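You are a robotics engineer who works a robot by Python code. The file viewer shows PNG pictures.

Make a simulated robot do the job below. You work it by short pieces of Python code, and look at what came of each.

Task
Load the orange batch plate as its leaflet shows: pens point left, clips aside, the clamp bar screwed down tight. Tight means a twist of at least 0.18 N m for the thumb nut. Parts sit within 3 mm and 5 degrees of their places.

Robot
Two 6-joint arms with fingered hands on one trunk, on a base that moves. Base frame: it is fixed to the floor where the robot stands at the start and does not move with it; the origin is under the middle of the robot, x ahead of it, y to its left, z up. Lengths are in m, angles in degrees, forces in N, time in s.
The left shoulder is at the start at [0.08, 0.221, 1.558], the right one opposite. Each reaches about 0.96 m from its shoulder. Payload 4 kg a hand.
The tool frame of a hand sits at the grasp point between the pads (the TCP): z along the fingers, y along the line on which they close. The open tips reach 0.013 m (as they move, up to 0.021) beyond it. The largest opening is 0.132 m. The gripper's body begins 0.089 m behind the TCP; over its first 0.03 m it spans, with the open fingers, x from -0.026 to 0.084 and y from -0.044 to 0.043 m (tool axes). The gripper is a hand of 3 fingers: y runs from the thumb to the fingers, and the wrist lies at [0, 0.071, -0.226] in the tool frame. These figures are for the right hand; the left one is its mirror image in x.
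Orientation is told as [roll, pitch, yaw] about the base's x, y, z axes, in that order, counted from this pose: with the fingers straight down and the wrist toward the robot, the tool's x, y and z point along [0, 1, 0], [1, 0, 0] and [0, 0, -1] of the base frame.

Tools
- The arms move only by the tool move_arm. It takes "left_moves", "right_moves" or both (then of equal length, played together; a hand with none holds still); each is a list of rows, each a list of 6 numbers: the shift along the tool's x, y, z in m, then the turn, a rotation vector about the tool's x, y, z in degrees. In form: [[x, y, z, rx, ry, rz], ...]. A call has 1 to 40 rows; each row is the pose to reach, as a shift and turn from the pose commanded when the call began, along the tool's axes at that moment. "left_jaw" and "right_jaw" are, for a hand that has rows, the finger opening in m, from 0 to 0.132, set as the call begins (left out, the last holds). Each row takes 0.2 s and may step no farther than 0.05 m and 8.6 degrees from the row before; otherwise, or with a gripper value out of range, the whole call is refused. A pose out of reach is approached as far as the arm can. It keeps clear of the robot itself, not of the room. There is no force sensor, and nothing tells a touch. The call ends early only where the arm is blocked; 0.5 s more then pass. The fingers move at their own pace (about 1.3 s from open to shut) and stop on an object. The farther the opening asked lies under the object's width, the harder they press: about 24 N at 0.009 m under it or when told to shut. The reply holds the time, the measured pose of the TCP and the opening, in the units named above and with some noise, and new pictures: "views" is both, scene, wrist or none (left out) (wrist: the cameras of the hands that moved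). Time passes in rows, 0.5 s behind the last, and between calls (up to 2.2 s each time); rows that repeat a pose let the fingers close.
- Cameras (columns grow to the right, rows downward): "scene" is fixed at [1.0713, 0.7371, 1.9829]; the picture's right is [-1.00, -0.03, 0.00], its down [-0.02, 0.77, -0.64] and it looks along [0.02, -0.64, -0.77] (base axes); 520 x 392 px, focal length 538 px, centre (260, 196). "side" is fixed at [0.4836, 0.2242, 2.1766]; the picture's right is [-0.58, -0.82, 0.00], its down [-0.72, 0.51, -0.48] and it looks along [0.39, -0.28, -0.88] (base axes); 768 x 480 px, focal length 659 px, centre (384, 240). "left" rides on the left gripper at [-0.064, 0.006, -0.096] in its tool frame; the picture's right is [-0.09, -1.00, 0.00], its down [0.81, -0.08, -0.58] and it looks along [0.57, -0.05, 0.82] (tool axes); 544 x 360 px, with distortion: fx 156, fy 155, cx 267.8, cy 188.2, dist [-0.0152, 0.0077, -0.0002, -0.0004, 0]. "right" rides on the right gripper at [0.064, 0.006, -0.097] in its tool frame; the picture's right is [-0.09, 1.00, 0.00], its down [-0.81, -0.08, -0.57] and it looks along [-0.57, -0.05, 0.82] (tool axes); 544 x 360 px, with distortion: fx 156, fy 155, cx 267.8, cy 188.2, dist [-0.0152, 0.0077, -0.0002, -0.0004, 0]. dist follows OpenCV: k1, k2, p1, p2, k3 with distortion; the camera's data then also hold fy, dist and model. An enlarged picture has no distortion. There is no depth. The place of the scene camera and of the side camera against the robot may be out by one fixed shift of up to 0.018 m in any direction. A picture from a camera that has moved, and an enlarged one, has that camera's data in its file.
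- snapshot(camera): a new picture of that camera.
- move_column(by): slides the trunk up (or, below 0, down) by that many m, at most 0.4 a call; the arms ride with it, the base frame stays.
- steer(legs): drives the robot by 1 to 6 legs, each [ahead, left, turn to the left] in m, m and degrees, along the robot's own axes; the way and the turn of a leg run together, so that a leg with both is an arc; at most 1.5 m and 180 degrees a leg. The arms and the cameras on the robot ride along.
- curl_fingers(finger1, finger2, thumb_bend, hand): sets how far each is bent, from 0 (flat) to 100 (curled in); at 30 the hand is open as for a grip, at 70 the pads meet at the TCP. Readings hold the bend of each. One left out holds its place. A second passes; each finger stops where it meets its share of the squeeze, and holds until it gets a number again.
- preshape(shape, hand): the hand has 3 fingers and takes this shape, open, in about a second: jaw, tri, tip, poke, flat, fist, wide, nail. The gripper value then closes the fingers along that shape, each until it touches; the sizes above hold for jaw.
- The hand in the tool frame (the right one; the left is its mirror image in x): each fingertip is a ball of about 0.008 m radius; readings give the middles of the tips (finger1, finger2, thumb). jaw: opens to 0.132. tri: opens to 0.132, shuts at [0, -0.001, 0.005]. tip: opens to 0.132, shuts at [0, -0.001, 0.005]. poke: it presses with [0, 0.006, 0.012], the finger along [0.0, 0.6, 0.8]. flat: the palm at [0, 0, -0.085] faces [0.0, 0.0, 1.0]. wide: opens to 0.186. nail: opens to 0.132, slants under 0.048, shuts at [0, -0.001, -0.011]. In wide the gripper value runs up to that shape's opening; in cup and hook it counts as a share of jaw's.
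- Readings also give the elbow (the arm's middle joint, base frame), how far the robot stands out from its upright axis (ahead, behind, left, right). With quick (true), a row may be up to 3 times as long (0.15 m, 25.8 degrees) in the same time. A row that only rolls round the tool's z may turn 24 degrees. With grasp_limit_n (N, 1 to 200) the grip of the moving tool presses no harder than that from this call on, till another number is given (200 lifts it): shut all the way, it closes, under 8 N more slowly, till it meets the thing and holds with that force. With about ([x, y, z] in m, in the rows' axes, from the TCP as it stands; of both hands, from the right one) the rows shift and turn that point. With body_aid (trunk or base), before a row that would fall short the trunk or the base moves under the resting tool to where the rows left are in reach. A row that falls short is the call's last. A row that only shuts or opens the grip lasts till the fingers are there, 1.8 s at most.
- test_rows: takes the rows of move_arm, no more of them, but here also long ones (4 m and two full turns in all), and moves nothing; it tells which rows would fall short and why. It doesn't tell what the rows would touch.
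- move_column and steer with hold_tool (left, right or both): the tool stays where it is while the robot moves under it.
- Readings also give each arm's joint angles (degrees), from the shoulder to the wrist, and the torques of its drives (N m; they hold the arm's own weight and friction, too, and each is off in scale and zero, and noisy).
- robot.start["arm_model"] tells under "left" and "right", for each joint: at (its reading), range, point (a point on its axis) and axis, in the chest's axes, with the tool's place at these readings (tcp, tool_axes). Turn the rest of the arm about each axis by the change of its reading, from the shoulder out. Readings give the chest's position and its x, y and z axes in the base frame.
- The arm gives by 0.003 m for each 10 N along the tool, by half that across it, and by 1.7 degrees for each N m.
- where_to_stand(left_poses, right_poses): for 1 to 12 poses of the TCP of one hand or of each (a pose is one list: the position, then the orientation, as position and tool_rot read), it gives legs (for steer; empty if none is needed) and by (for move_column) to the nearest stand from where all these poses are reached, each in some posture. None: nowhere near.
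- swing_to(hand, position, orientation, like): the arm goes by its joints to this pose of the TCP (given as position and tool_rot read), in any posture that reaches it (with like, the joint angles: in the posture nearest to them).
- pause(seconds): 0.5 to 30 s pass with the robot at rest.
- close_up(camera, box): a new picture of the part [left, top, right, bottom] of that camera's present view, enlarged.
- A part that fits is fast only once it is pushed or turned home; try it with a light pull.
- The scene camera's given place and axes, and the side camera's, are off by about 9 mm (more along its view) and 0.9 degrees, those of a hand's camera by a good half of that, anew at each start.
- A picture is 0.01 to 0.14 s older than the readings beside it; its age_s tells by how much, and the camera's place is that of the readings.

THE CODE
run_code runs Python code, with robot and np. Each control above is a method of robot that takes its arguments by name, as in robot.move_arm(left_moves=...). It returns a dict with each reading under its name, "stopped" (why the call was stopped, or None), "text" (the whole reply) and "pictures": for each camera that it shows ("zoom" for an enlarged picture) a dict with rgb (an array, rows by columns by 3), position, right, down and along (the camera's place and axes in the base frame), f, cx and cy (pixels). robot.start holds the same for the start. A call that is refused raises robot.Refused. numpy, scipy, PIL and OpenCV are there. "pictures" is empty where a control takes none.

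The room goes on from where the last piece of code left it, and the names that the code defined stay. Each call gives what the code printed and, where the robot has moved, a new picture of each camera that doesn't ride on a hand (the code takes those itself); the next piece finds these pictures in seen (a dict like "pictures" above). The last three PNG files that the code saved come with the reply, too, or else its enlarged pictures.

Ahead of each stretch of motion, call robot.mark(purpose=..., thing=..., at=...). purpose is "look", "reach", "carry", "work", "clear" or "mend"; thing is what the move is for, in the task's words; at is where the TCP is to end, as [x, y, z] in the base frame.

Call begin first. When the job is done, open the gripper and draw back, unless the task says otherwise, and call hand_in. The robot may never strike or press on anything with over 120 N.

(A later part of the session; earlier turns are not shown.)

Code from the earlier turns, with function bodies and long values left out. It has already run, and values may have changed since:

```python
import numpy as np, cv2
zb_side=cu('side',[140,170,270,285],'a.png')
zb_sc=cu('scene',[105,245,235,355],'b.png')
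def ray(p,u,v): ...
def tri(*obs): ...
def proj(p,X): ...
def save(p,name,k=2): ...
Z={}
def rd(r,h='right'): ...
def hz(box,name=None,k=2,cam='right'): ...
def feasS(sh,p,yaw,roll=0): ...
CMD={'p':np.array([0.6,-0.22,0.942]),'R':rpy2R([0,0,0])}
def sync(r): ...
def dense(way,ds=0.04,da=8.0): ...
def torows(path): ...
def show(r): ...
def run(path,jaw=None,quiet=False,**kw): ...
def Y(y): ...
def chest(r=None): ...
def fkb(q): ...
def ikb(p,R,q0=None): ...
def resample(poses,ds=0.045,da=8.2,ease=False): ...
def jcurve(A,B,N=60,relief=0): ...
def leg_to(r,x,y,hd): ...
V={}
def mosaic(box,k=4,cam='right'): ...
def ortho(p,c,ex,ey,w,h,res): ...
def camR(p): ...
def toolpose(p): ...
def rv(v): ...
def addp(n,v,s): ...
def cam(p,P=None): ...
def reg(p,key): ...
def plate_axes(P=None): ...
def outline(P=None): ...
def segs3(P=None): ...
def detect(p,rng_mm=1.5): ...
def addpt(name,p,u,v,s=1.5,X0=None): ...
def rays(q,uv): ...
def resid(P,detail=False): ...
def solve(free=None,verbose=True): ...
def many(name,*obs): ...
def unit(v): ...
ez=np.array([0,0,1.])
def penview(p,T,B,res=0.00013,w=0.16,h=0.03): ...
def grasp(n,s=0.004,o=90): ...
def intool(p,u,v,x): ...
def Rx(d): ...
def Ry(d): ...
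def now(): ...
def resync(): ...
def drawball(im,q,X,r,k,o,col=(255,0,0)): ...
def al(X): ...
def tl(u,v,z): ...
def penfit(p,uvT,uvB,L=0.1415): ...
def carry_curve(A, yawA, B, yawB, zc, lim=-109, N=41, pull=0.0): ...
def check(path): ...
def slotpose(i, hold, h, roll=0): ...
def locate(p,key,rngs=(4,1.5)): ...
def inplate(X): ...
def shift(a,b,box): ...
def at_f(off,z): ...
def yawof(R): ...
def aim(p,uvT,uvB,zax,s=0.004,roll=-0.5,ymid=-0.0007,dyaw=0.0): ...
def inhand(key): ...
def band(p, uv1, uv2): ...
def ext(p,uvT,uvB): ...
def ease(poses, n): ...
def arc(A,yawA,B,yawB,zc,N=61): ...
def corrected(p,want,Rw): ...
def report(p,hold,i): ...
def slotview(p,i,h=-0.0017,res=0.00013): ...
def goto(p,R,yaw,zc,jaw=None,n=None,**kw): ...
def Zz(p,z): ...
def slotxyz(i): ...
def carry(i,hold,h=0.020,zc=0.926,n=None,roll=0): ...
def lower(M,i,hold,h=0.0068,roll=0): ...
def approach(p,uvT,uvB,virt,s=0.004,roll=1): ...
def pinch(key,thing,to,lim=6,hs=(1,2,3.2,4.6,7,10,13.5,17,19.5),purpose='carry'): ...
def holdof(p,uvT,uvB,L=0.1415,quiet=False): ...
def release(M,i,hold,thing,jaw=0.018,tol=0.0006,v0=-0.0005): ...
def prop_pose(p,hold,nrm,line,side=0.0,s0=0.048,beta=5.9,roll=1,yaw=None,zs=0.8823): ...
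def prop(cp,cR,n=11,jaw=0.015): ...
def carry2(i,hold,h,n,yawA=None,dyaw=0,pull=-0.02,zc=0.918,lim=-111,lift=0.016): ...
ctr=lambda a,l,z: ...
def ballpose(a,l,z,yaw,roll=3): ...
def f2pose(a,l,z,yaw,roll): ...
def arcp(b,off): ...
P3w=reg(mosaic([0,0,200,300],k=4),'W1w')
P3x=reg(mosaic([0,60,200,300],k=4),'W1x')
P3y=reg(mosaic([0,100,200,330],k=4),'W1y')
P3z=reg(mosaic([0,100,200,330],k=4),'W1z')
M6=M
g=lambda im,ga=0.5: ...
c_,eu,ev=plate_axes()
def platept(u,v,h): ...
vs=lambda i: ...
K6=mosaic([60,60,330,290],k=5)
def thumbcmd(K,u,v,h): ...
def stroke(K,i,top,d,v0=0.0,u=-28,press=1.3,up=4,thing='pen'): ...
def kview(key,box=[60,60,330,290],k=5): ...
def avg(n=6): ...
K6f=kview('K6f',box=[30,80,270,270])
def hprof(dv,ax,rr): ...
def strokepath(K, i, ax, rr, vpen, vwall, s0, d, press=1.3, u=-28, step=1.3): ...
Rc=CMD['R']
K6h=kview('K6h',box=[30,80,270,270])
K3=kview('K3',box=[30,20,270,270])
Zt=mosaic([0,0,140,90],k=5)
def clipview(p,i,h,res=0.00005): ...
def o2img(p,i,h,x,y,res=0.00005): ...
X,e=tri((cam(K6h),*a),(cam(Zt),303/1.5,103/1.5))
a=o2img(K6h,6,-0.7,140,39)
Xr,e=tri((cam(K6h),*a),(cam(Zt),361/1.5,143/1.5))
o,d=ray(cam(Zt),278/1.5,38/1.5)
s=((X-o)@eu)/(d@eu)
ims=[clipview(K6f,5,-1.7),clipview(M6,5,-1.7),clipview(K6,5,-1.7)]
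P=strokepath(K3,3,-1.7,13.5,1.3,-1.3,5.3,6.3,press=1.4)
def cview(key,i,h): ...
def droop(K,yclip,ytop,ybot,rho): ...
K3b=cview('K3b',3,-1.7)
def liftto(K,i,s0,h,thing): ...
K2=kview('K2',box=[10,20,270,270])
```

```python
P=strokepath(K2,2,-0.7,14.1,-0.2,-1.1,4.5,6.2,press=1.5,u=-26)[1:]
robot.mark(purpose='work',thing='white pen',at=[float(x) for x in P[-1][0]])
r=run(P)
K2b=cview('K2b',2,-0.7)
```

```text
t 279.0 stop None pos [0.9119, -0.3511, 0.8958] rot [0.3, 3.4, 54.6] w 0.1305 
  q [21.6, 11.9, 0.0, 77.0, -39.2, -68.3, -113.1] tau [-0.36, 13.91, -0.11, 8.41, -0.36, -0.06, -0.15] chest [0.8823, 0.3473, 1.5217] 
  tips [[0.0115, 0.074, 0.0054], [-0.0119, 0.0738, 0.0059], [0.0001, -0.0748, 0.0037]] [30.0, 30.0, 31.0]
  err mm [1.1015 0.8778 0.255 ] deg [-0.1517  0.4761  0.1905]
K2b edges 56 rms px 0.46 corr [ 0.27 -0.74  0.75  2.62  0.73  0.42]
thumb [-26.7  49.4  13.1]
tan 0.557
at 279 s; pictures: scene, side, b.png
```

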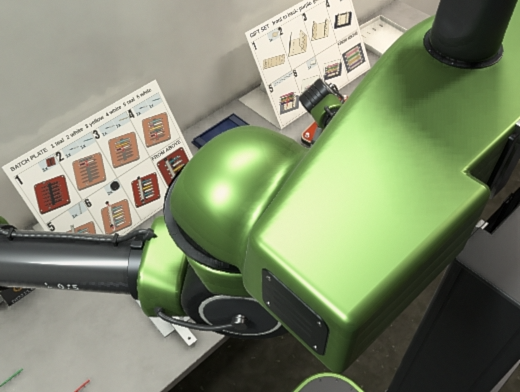

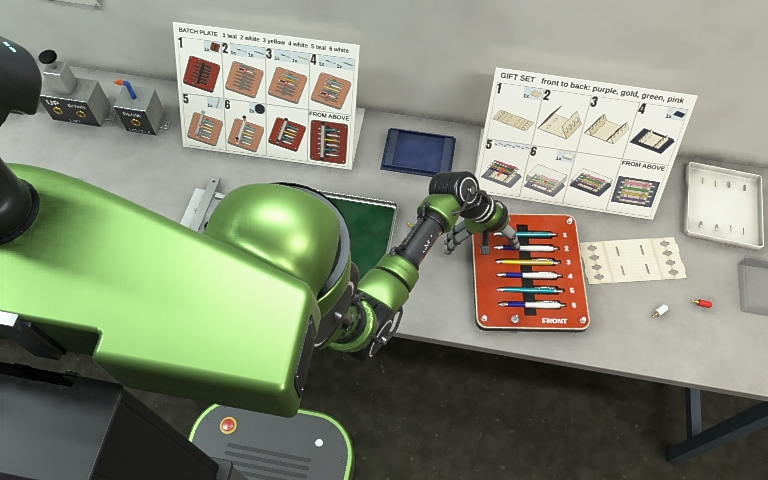

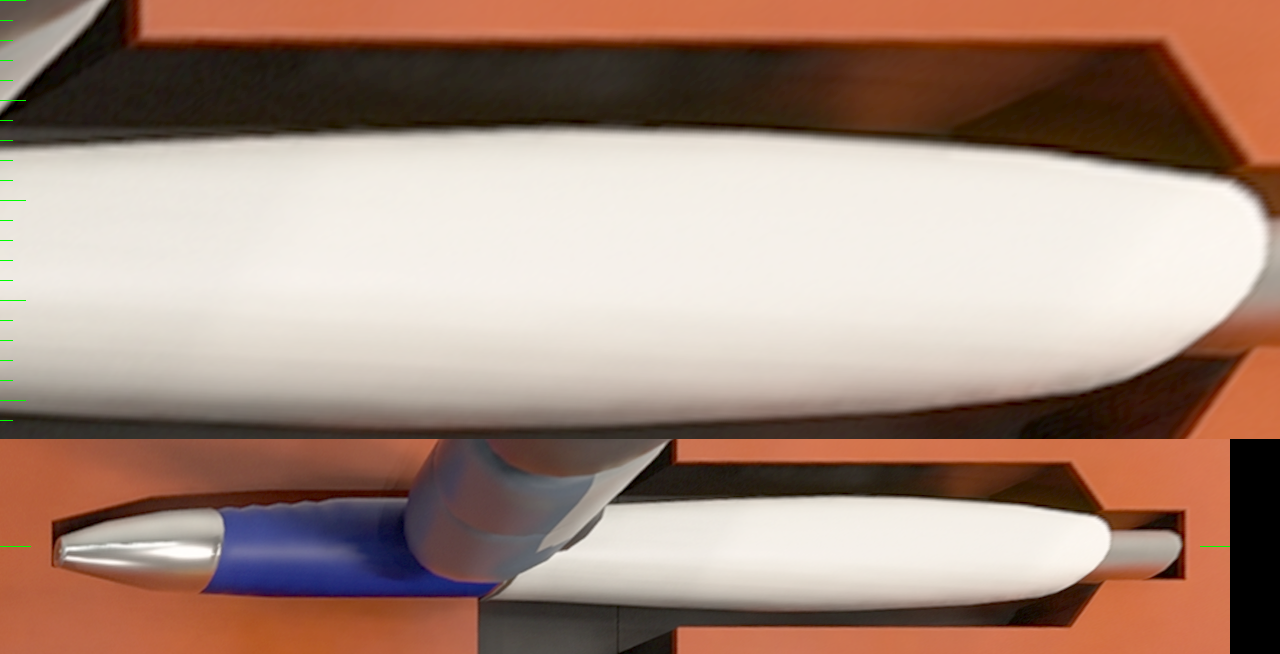

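```python
P=[thumbcmd(K2b,-27,vs(2)-1,15.5),thumbcmd(K2b,-28,vs(2)+4.3,15.5)]+strokepath(K2b,2,-0.7,14.1,-0.8,-1.1,4.3,6.0,press=1.7,u=-28)[1:]
robot.mark(purpose='work',thing='white pen',at=[float(x) for x in P[-1][0]])
r=run(P)
K2c=cview('K2c',2,-0.7)
```

```text
t 281.2 stop None pos [0.9143, -0.3521, 0.8938] rot [0.2, 3.6, 54.7] w 0.1319 
  q [21.3, 12.1, 0.0, 76.4, -39.5, -67.9, -112.7] tau [0.41, 11.56, -0.12, 7.19, -0.38, -0.34, -0.25] chest [0.8827, 0.3475, 1.5218] 
  tips [[0.0115, 0.074, 0.0054], [-0.0119, 0.0738, 0.0059], [-0.0001, -0.0764, 0.0037]] [30.0, 30.0, 29.0]
  err mm [ 2.9349 -1.2749 -0.3469] deg [-0.3729  0.5107  0.2957]
K2c edges 57 rms px 0.32 corr [2.04 0.34 0.64 2.11 1.48 0.46]
thumb [-27.2  52.3  11.7]
tan 0.544
at 281 s; pictures: scene, side, b.png
```

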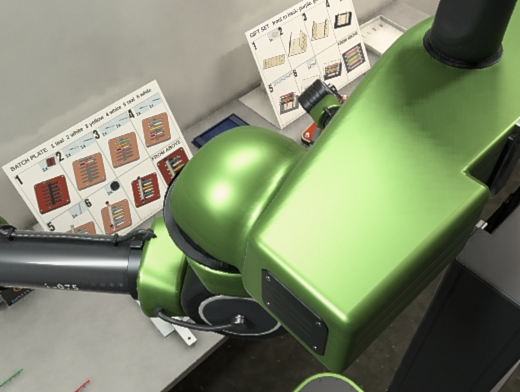

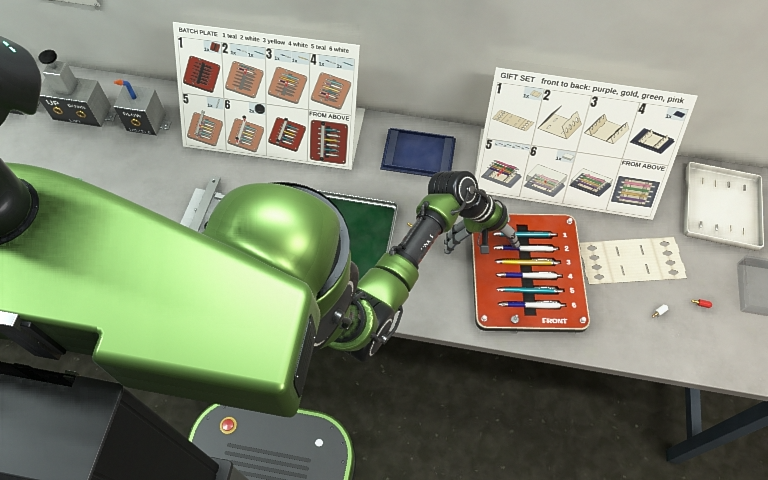

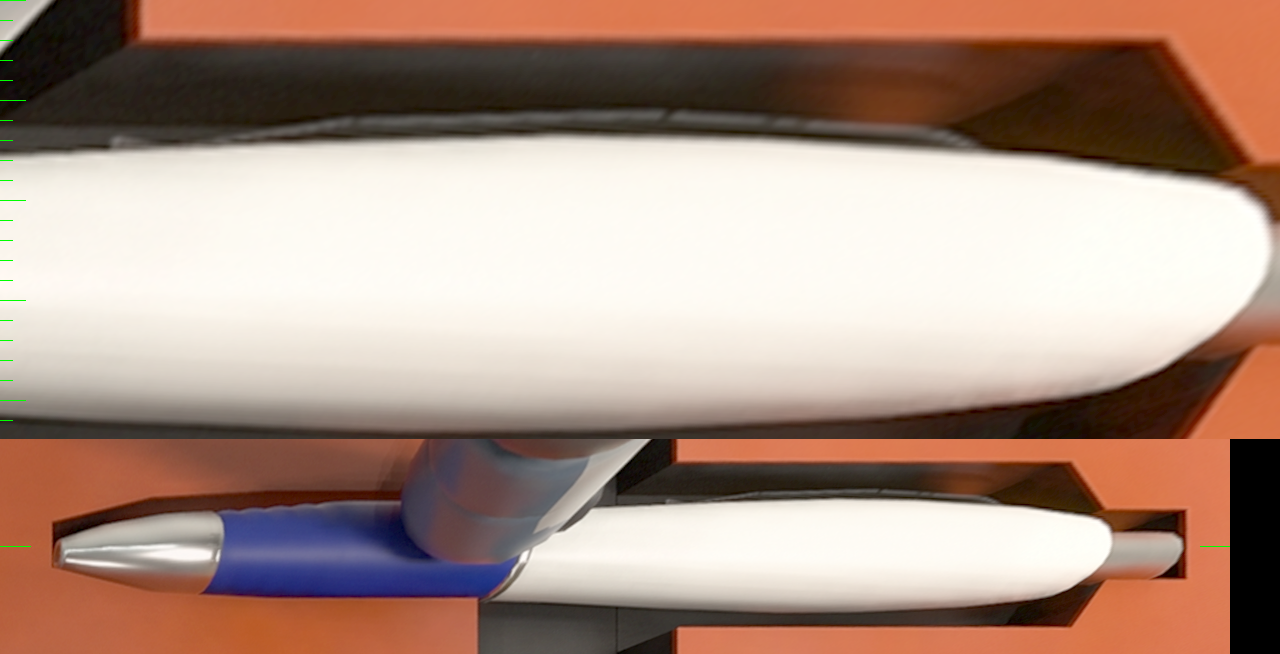

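```python
print(droop(K2c,110,135,431,10.75))
p0=CMD['p'].copy()
r=run([(p0+ez*0.0004-ev*0.0002,Rc),(p0+ez*0.0008-ev*0.0004,Rc),(p0+ez*0.0008-ev*0.0004,Rc)])
K2d=cview('K2d',2,-0.7)
```

```text
(-1.15, 19.7)
t 282.1 stop None pos [0.913, -0.3518, 0.8954] rot [0.3, 3.6, 54.7] w 0.1306 
  q [21.4, 12.0, 0.0, 76.6, -39.4, -68.0, -112.9] tau [0.64, 12.8, -0.23, 7.29, -0.12, -0.46, -0.21] chest [0.8825, 0.3473, 1.5217] 
  tips [[0.0115, 0.074, 0.0054], [-0.0119, 0.0738, 0.0059], [-0.0002, -0.075, 0.0041]] [30.0, 30.0, 31.0]
  err mm [ 1.9601 -1.2078  0.4531] deg [-0.315   0.592   0.2899]
K2d edges 60 rms px 0.53 corr [ 0.14 -1.38  2.1   1.31 -0.17 -0.93]
thumb [-26.7  51.   12.4]
tan 0.551
at 283 s; pictures: scene, side, b.png
```

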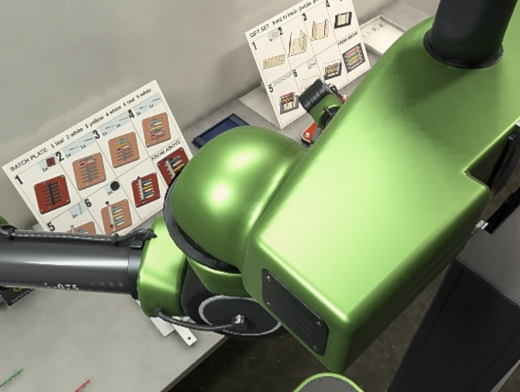

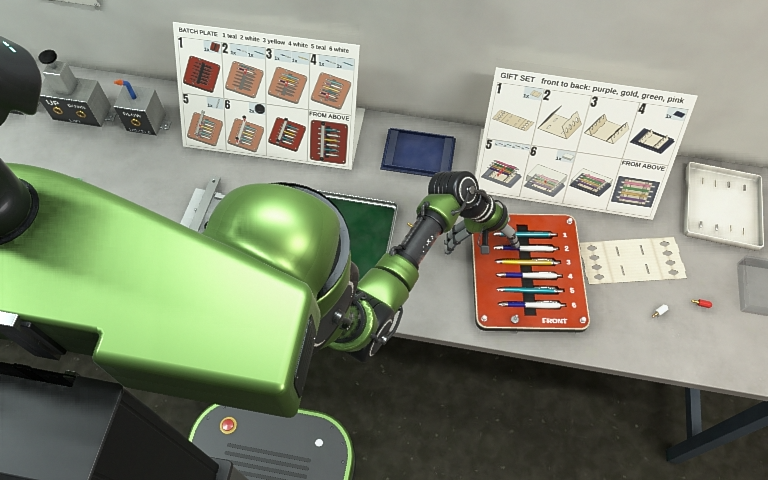

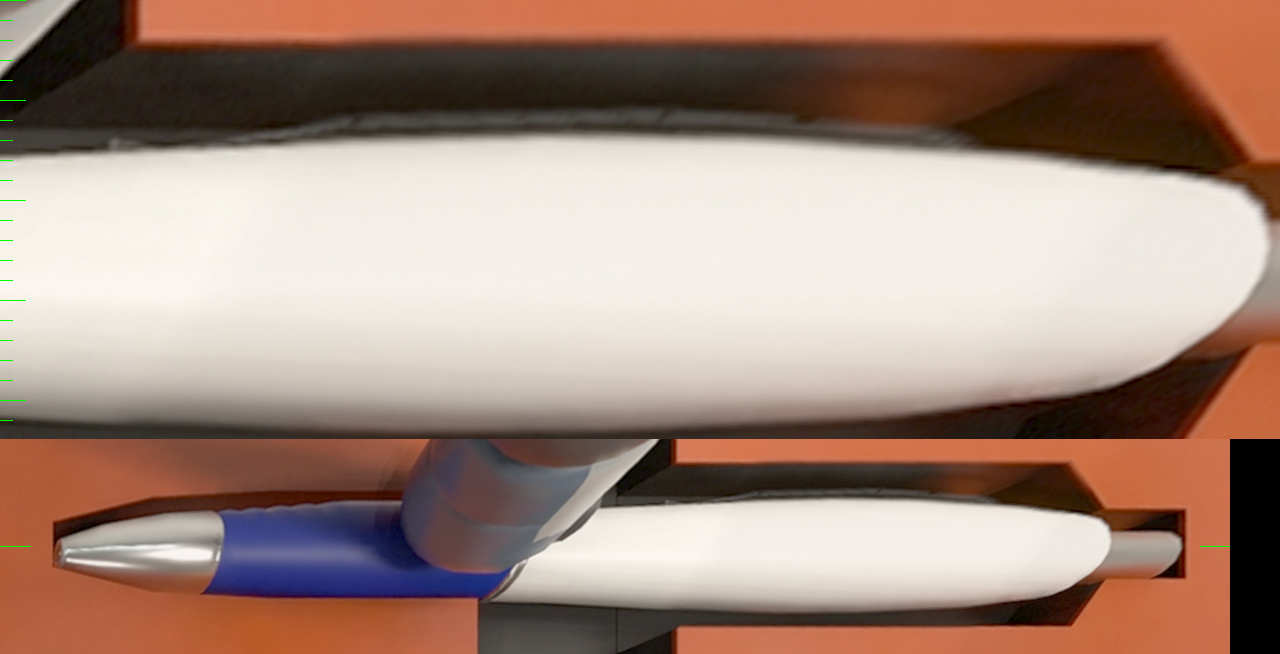

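```python
P=[thumbcmd(K2d,-27,vs(2)+0.3,15),thumbcmd(K2d,-29,vs(2)+7.5,14.5)]+strokepath(K2d,2,-0.7,14.1,-0.8,-1.1,7.5,6.5,press=1.1,u=-29)[1:]
robot.mark(purpose='work',thing='white pen',at=[float(x) for x in P[-1][0]])
r=run(P)
K2e=cview('K2e',2,-0.7)
```

```text
t 285.1 stop None pos [0.9131, -0.3505, 0.895] rot [0.2, 3.6, 54.7] w 0.1308 
  q [21.2, 11.7, 0.0, 76.8, -39.5, -68.1, -112.7] tau [0.02, 12.84, -0.18, 7.07, -0.23, -0.38, -0.16] chest [0.8823, 0.3476, 1.5217] 
  tips [[0.0115, 0.074, 0.0054], [-0.0119, 0.0738, 0.0059], [-0.0002, -0.075, 0.0041]] [30.0, 30.0, 31.0]
  err mm [-0.0367 -1.1765  0.2879] deg [-0.3729  0.5107  0.2957]
K2e edges 55 rms px 0.37 corr [ 0.68 -0.99  0.93  0.27  3.59 -0.51]
thumb [-28.7  50.4  11.5]
tan 0.56
at 285 s; pictures: scene, side, b.png
```

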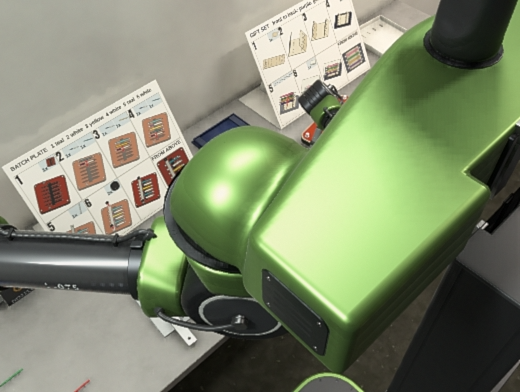

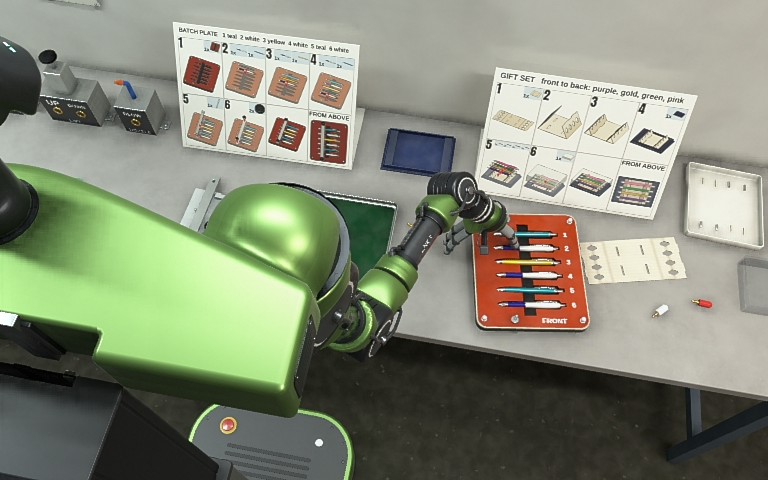

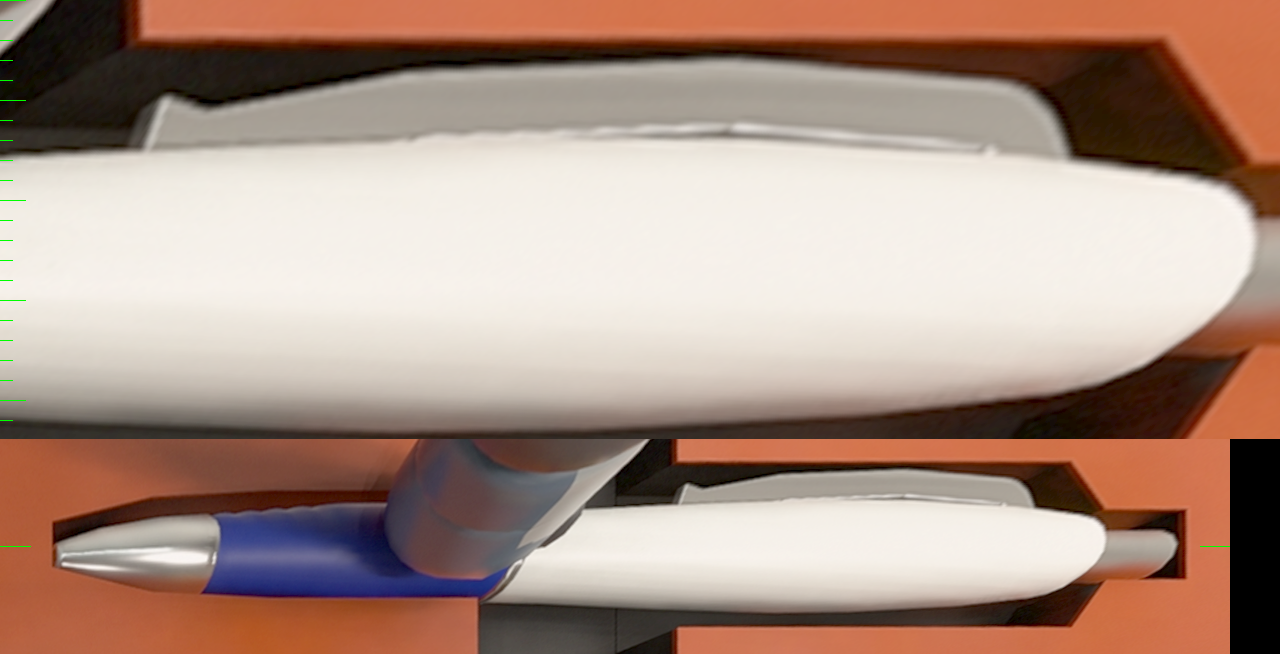

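```python
r=liftto(K2e,1,6.5,17.5,'teal pen')
K1=kview('K1',box=[10,20,270,270])
save(np.vstack([g(slotview(K1,i,h=hh),0.6) for i,hh in ((1,-.0017),(2,-.0007),(3,-.0017))]),'a.png',1)
save(np.vstack([clipview(K1,1,-1.7),clipview(K1,2,-0.7)]),'b.png',1)
print(inplate(cam(K1)['position']))
```

```text
t 287.3 stop None pos [0.945, -0.3765, 0.9005] rot [0.3, 3.3, 54.7] w 0.132 
  q [19.2, 18.1, 0.0, 69.1, -40.2, -68.5, -110.1] tau [-0.66, 16.18, -0.22, 8.12, -0.47, 0.11, -0.12] chest [0.8825, 0.3471, 1.5217] 
  tips [[0.0115, 0.074, 0.0054], [-0.0119, 0.0738, 0.0059], [0.0002, -0.0755, 0.0051]] [30.0, 30.0, 23.0]
  err mm [1.3187 0.4849 0.6206] deg [-0.0706  0.418   0.2907]
K1 edges 66 rms px 0.48 corr [-0.64  0.62  1.3   2.61  1.27 -0.44]
thumb [-25.5  91.1  17.2]
[-110.3807   31.2173  113.6095]
at 287 s; pictures: scene, side, a.png, b.png
```

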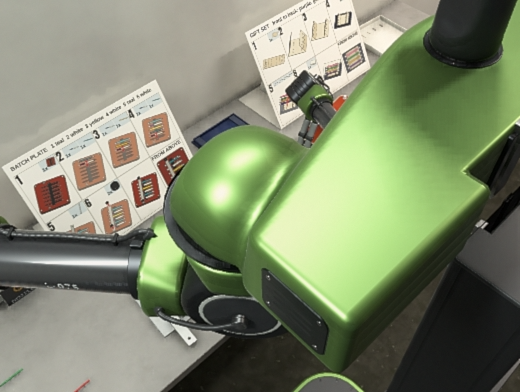

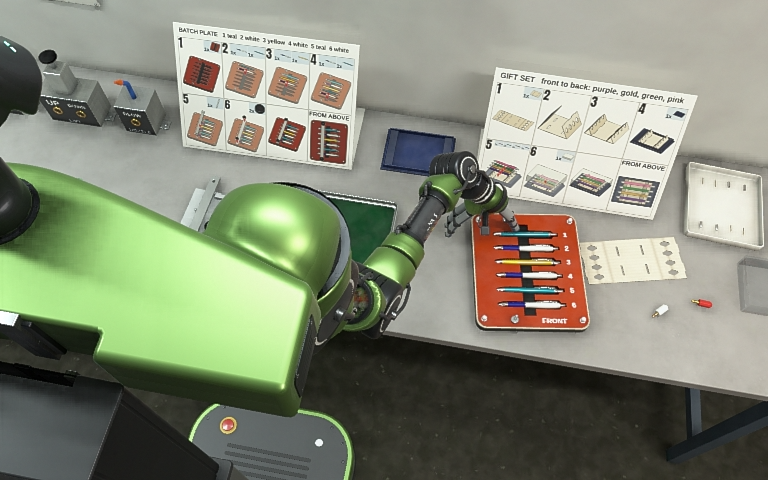

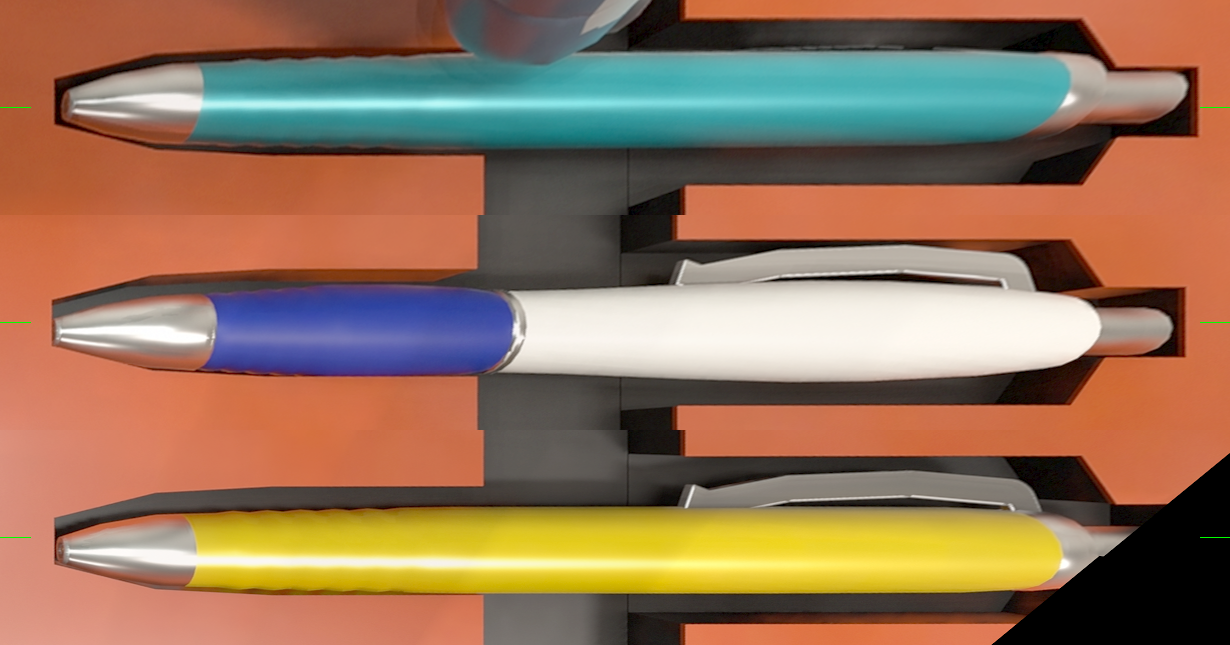

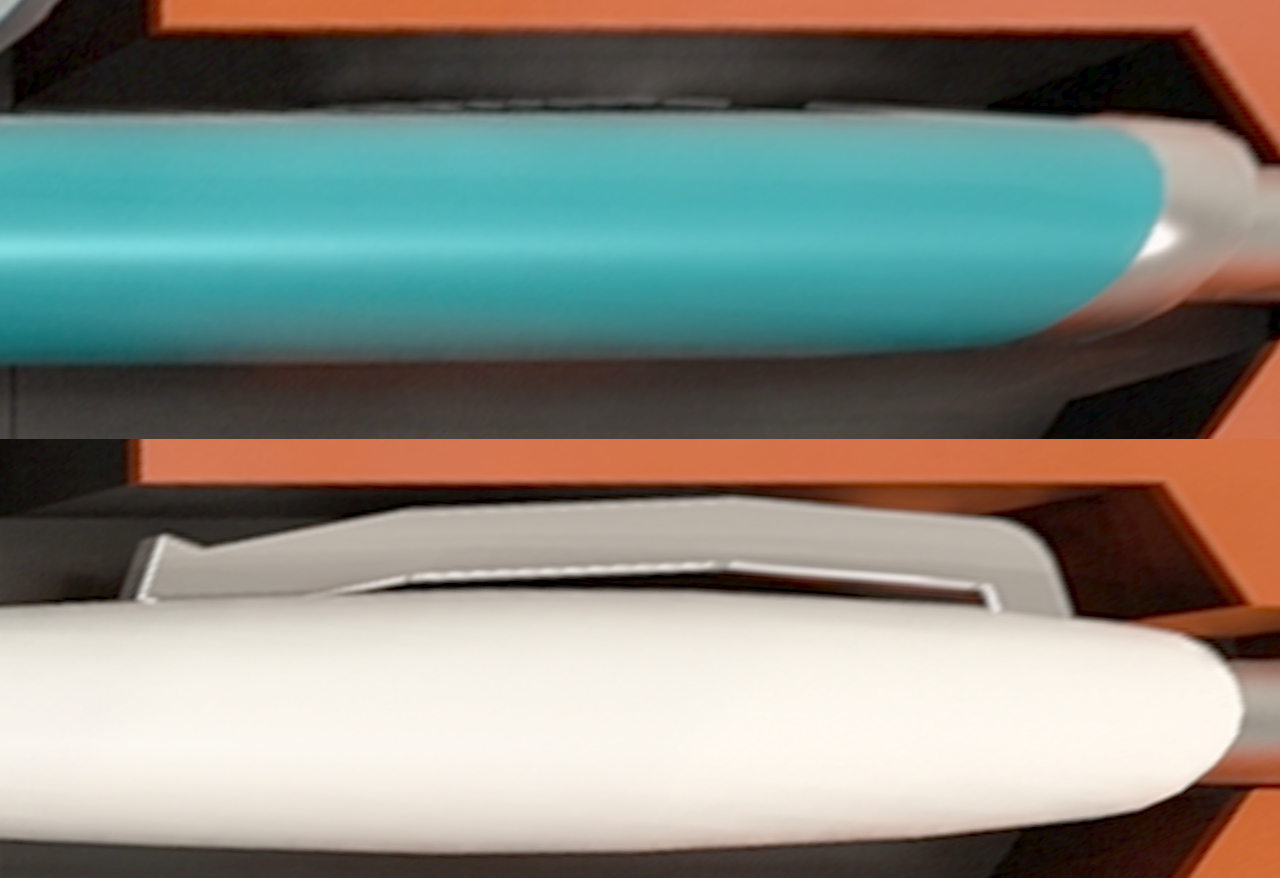

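```python
P=strokepath(K1,1,-1.7,13.5,0.9,-1.4,6.2,6.8,press=1.7,u=-26)
robot.mark(purpose='work',thing='teal pen',at=[float(x) for x in P[-1][0]])
r=run(P)
K1b=cview('K1b',1,-1.7)
```

```text
t 289.6 stop None pos [0.9373, -0.3728, 0.8936] rot [0.3, 3.5, 54.8] w 0.132 
  q [19.7, 17.1, 0.0, 69.3, -40.4, -67.5, -109.9] tau [0.67, 13.98, -0.21, 7.82, -0.31, -0.19, -0.13] chest [0.8826, 0.3475, 1.5218] 
  tips [[0.0115, 0.074, 0.0054], [-0.0119, 0.0738, 0.0059], [-0.0004, -0.0747, 0.0041]] [30.0, 30.0, 29.0]
  err mm [-1.1375 -0.1416  0.8818] deg [-0.234   0.5338  0.3902]
K1b edges 54 rms px 0.32 corr [ 0.2  -0.5   0.48  1.47 -0.73  1.11]
thumb [-24.2  83.4  11. ]
tan 0.568
at 290 s; pictures: scene, side, b.png
```

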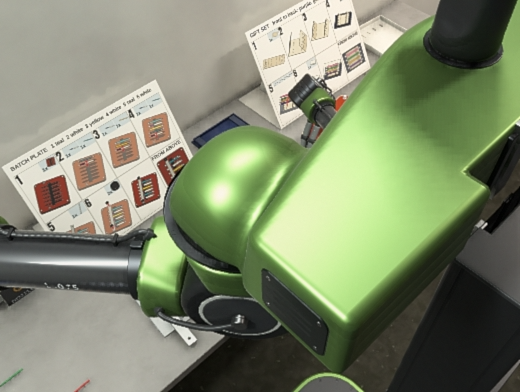

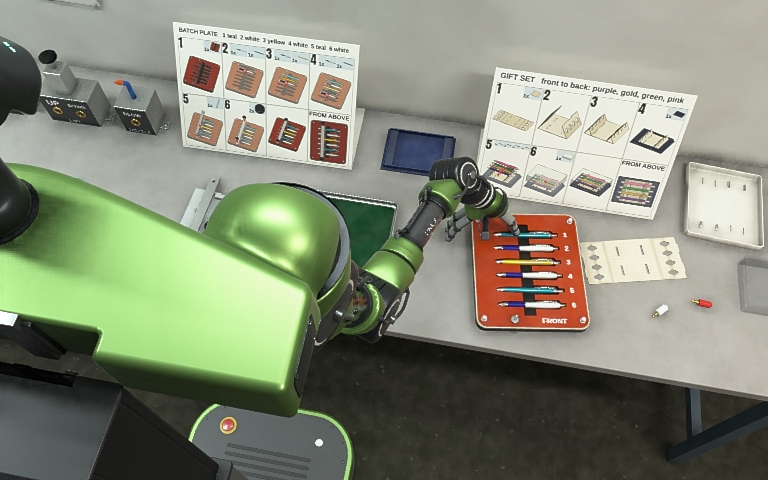

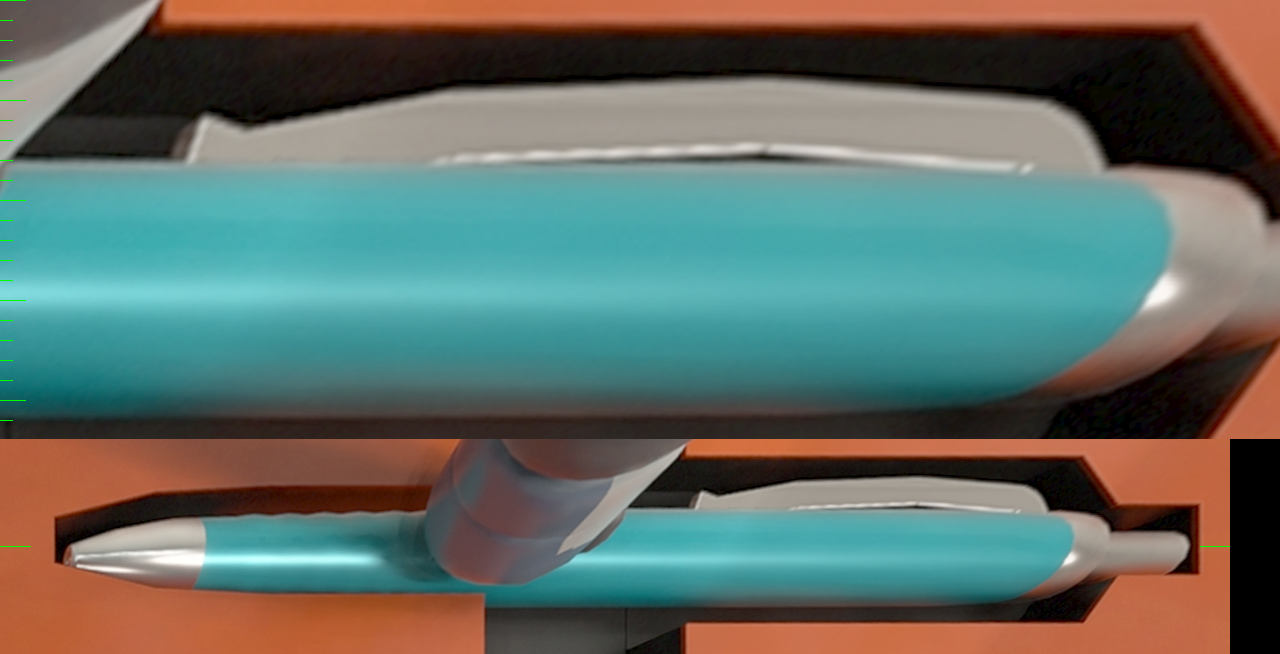

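```python
p0=CMD['p'].copy()
G,_=thumbcmd(K1b,-26,vs(4)+4.0,18.0);d_=G-p0;d_[2]=0;zt=G[2]+0.004
path=[(p0+ez*x,Rc) for x in (0.0006,0.0015,0.003,0.007)]+[(np.r_[(p0+f*d_)[:2],z],Rc) for f,z in [(0.08,zt-0.001),(0.33,zt),(0.65,zt),(0.9,zt-0.001),(1,G[2])]]
robot.mark(purpose='reach',thing='white pen',at=[float(x) for x in G])
r=run(path)
K4=cview('K4',4,-0.7)
```

```text
t 292.2 stop None pos [0.8621, -0.3159, 0.8986] rot [0.1, 3.3, 54.6] w 0.132 
  q [26.2, 3.6, 0.0, 87.9, -37.0, -67.5, -118.8] tau [0.04, 10.71, -0.07, 8.93, -0.47, 0.14, -0.13] chest [0.8822, 0.3474, 1.5217] 
  tips [[0.0115, 0.074, 0.0054], [-0.0119, 0.0738, 0.0059], [-0.0001, -0.0749, 0.0054]] [30.0, 30.0, 21.0]
  err mm [ 0.9616 -0.8373 -1.1029] deg [-0.1862  0.2555  0.2017]
K4 edges 73 rms px 0.48 corr [ 0.86 -0.11  1.03 -1.23  0.12  1.91]
thumb [-25.9 -12.   15.4]
tan 0.492
at 292 s; pictures: scene, side, b.png
```

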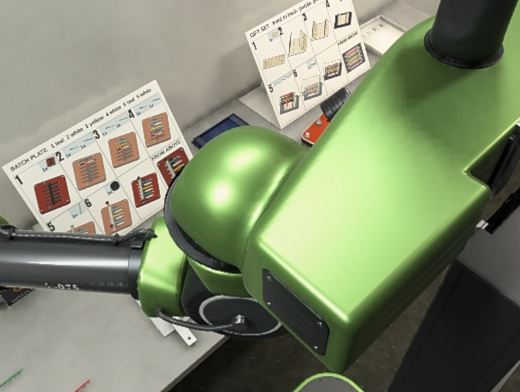

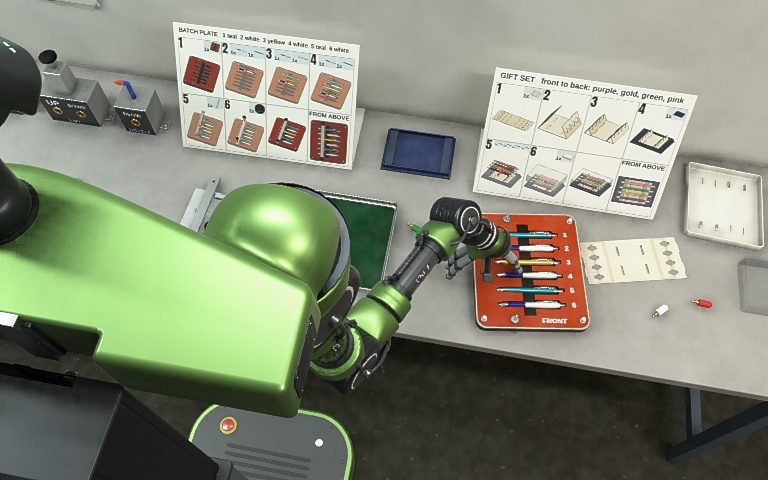

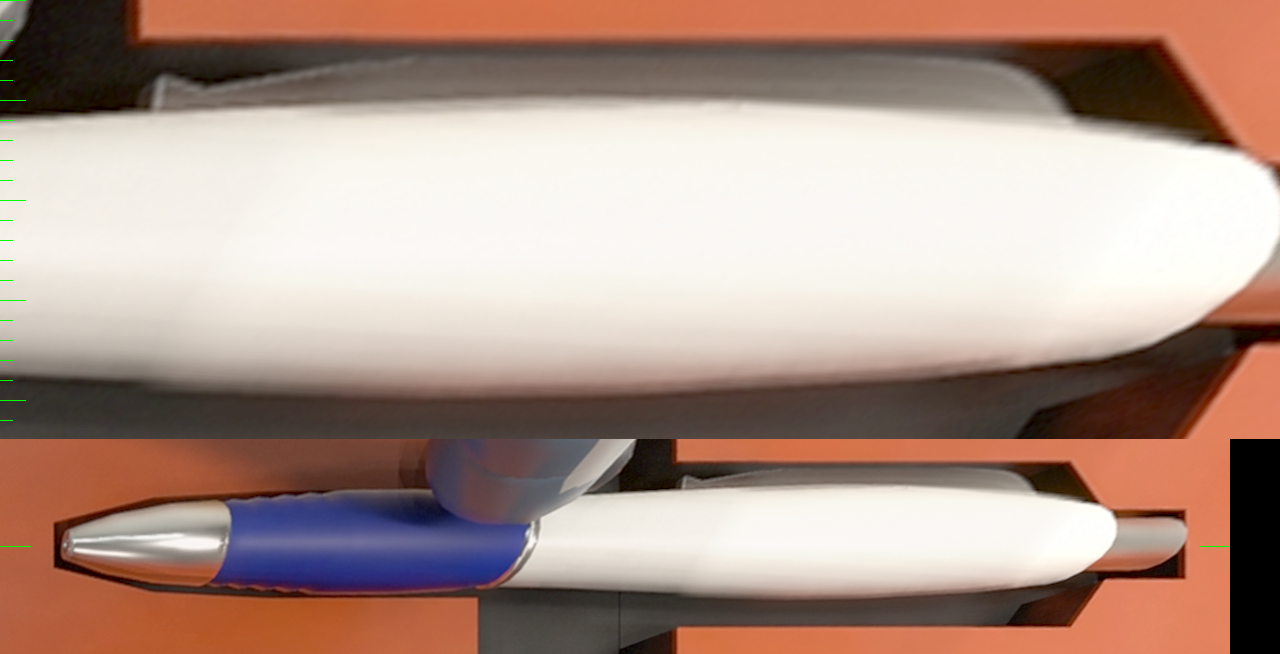

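```python
P=strokepath(K4,4,-0.7,14.1,0.7,-1.2,4.6,3.8,press=1.7,u=-27)[1:]
robot.mark(purpose='work',thing='white pen',at=[float(x) for x in P[-1][0]])
r=run(P)
K4b=cview('K4b',4,-0.7)
```

```text
t 294.0 stop None pos [0.8586, -0.3122, 0.8945] rot [0.3, 3.4, 54.7] w 0.1301 
  q [26.3, 3.0, 0.0, 88.0, -37.1, -67.0, -118.6] tau [0.01, 10.79, -0.29, 8.43, -0.27, 0.01, -0.16] chest [0.8821, 0.3475, 1.5217] 
  tips [[0.0115, 0.074, 0.0054], [-0.0119, 0.0738, 0.0059], [0.0008, -0.0745, 0.0033]] [30.0, 30.0, 31.0]
  err mm [ 0.2389 -0.4806 -1.3191] deg [-0.1521  0.476   0.2905]
K4b edges 78 rms px 0.4 corr [-0.47  0.33  0.71  1.91  1.55  1.86]
thumb [-27.8 -15.7  12.5]
tan 0.537
at 294 s; pictures: scene, side, b.png
```

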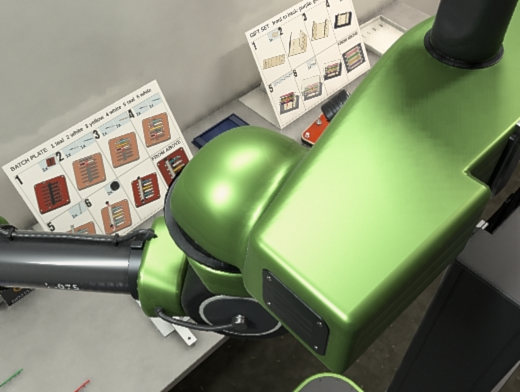

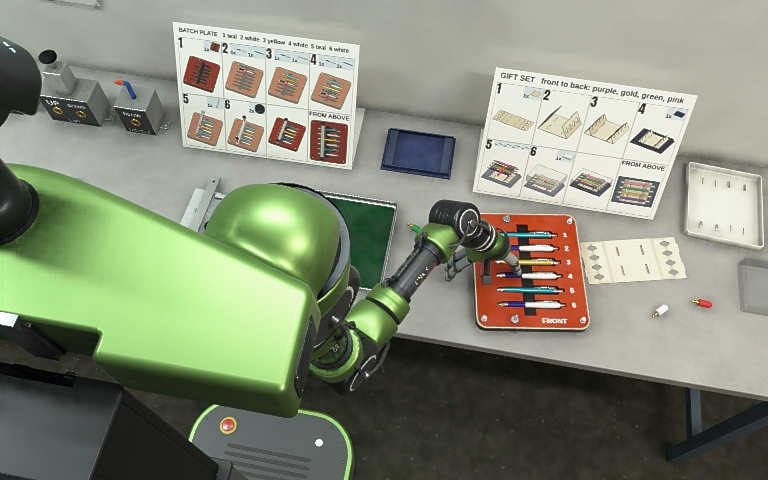

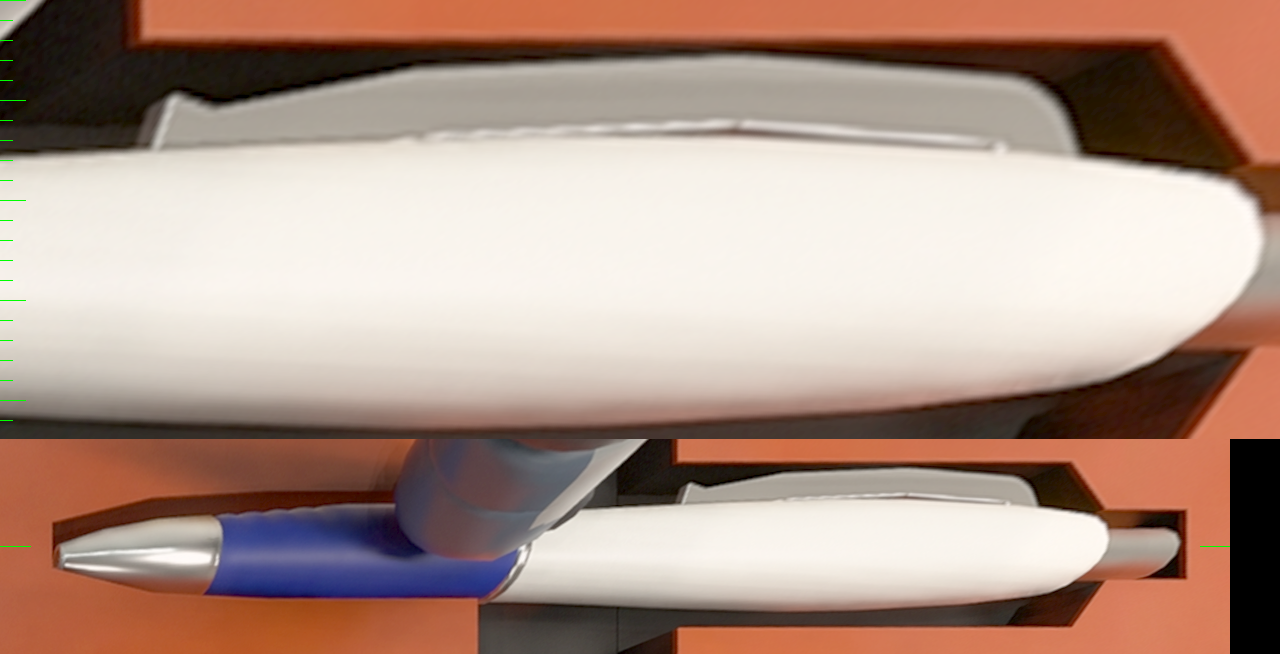

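```python
print([al(cam(p_)['position']) for p_ in (P3w,P3x,P3y,P3z)])
def T2_(a,b):
    X,e=tri((cam(P3w),*a),(cam(P3y),*b));return al(X).round(4),round(e[0]*1e3,2)
print('nut1 top',T2_((217,681),(339,637)))
print('nut2 top',T2_((335,863),(402,763)))
print('block top near-right',T2_((222,511),(376,517)),'far-right',T2_((177,447),(353,481)),'foot',T2_((288,494),(424,479)))
save(np.hstack([P3x['rgb'][:900],P3z['rgb'][:900]]),'a.png',1)
for k_,p_ in (('zb_side',zb_side),('zb_sc',zb_sc),('n1',Z['n1'])):print(k_,p_['rgb'].shape)
save(np.vstack([cv2.resize(zb_side['rgb'],(900,562)),cv2.resize(zb_sc['rgb'],(900,678))]),'b.png',1)
save(V['Bn'],'c.png',1.5)
```

```text
[array([0.9352, 0.8402, 0.9822]), array([0.9378, 0.8399, 0.9578]), array([0.9981, 0.8344, 0.9696]), array([1.    , 0.8335, 0.9909])]
nut1 top (array([0.8831, 0.9963, 0.8847]), np.float64(0.25))
nut2 top (array([0.8345, 1.0079, 0.8851]), np.float64(0.24))
block top near-right (array([0.9119, 0.9785, 0.8782]), np.float64(0.41)) far-right (array([0.9218, 0.9771, 0.8787]), np.float64(0.4)) foot (array([0.9118, 0.9798, 0.8661]), np.float64(0.39))
zb_side (480, 768, 3)
zb_sc (392, 520, 3)
n1 (392, 520, 3)
at 294 s; pictures: a.png, b.png, c.png
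```

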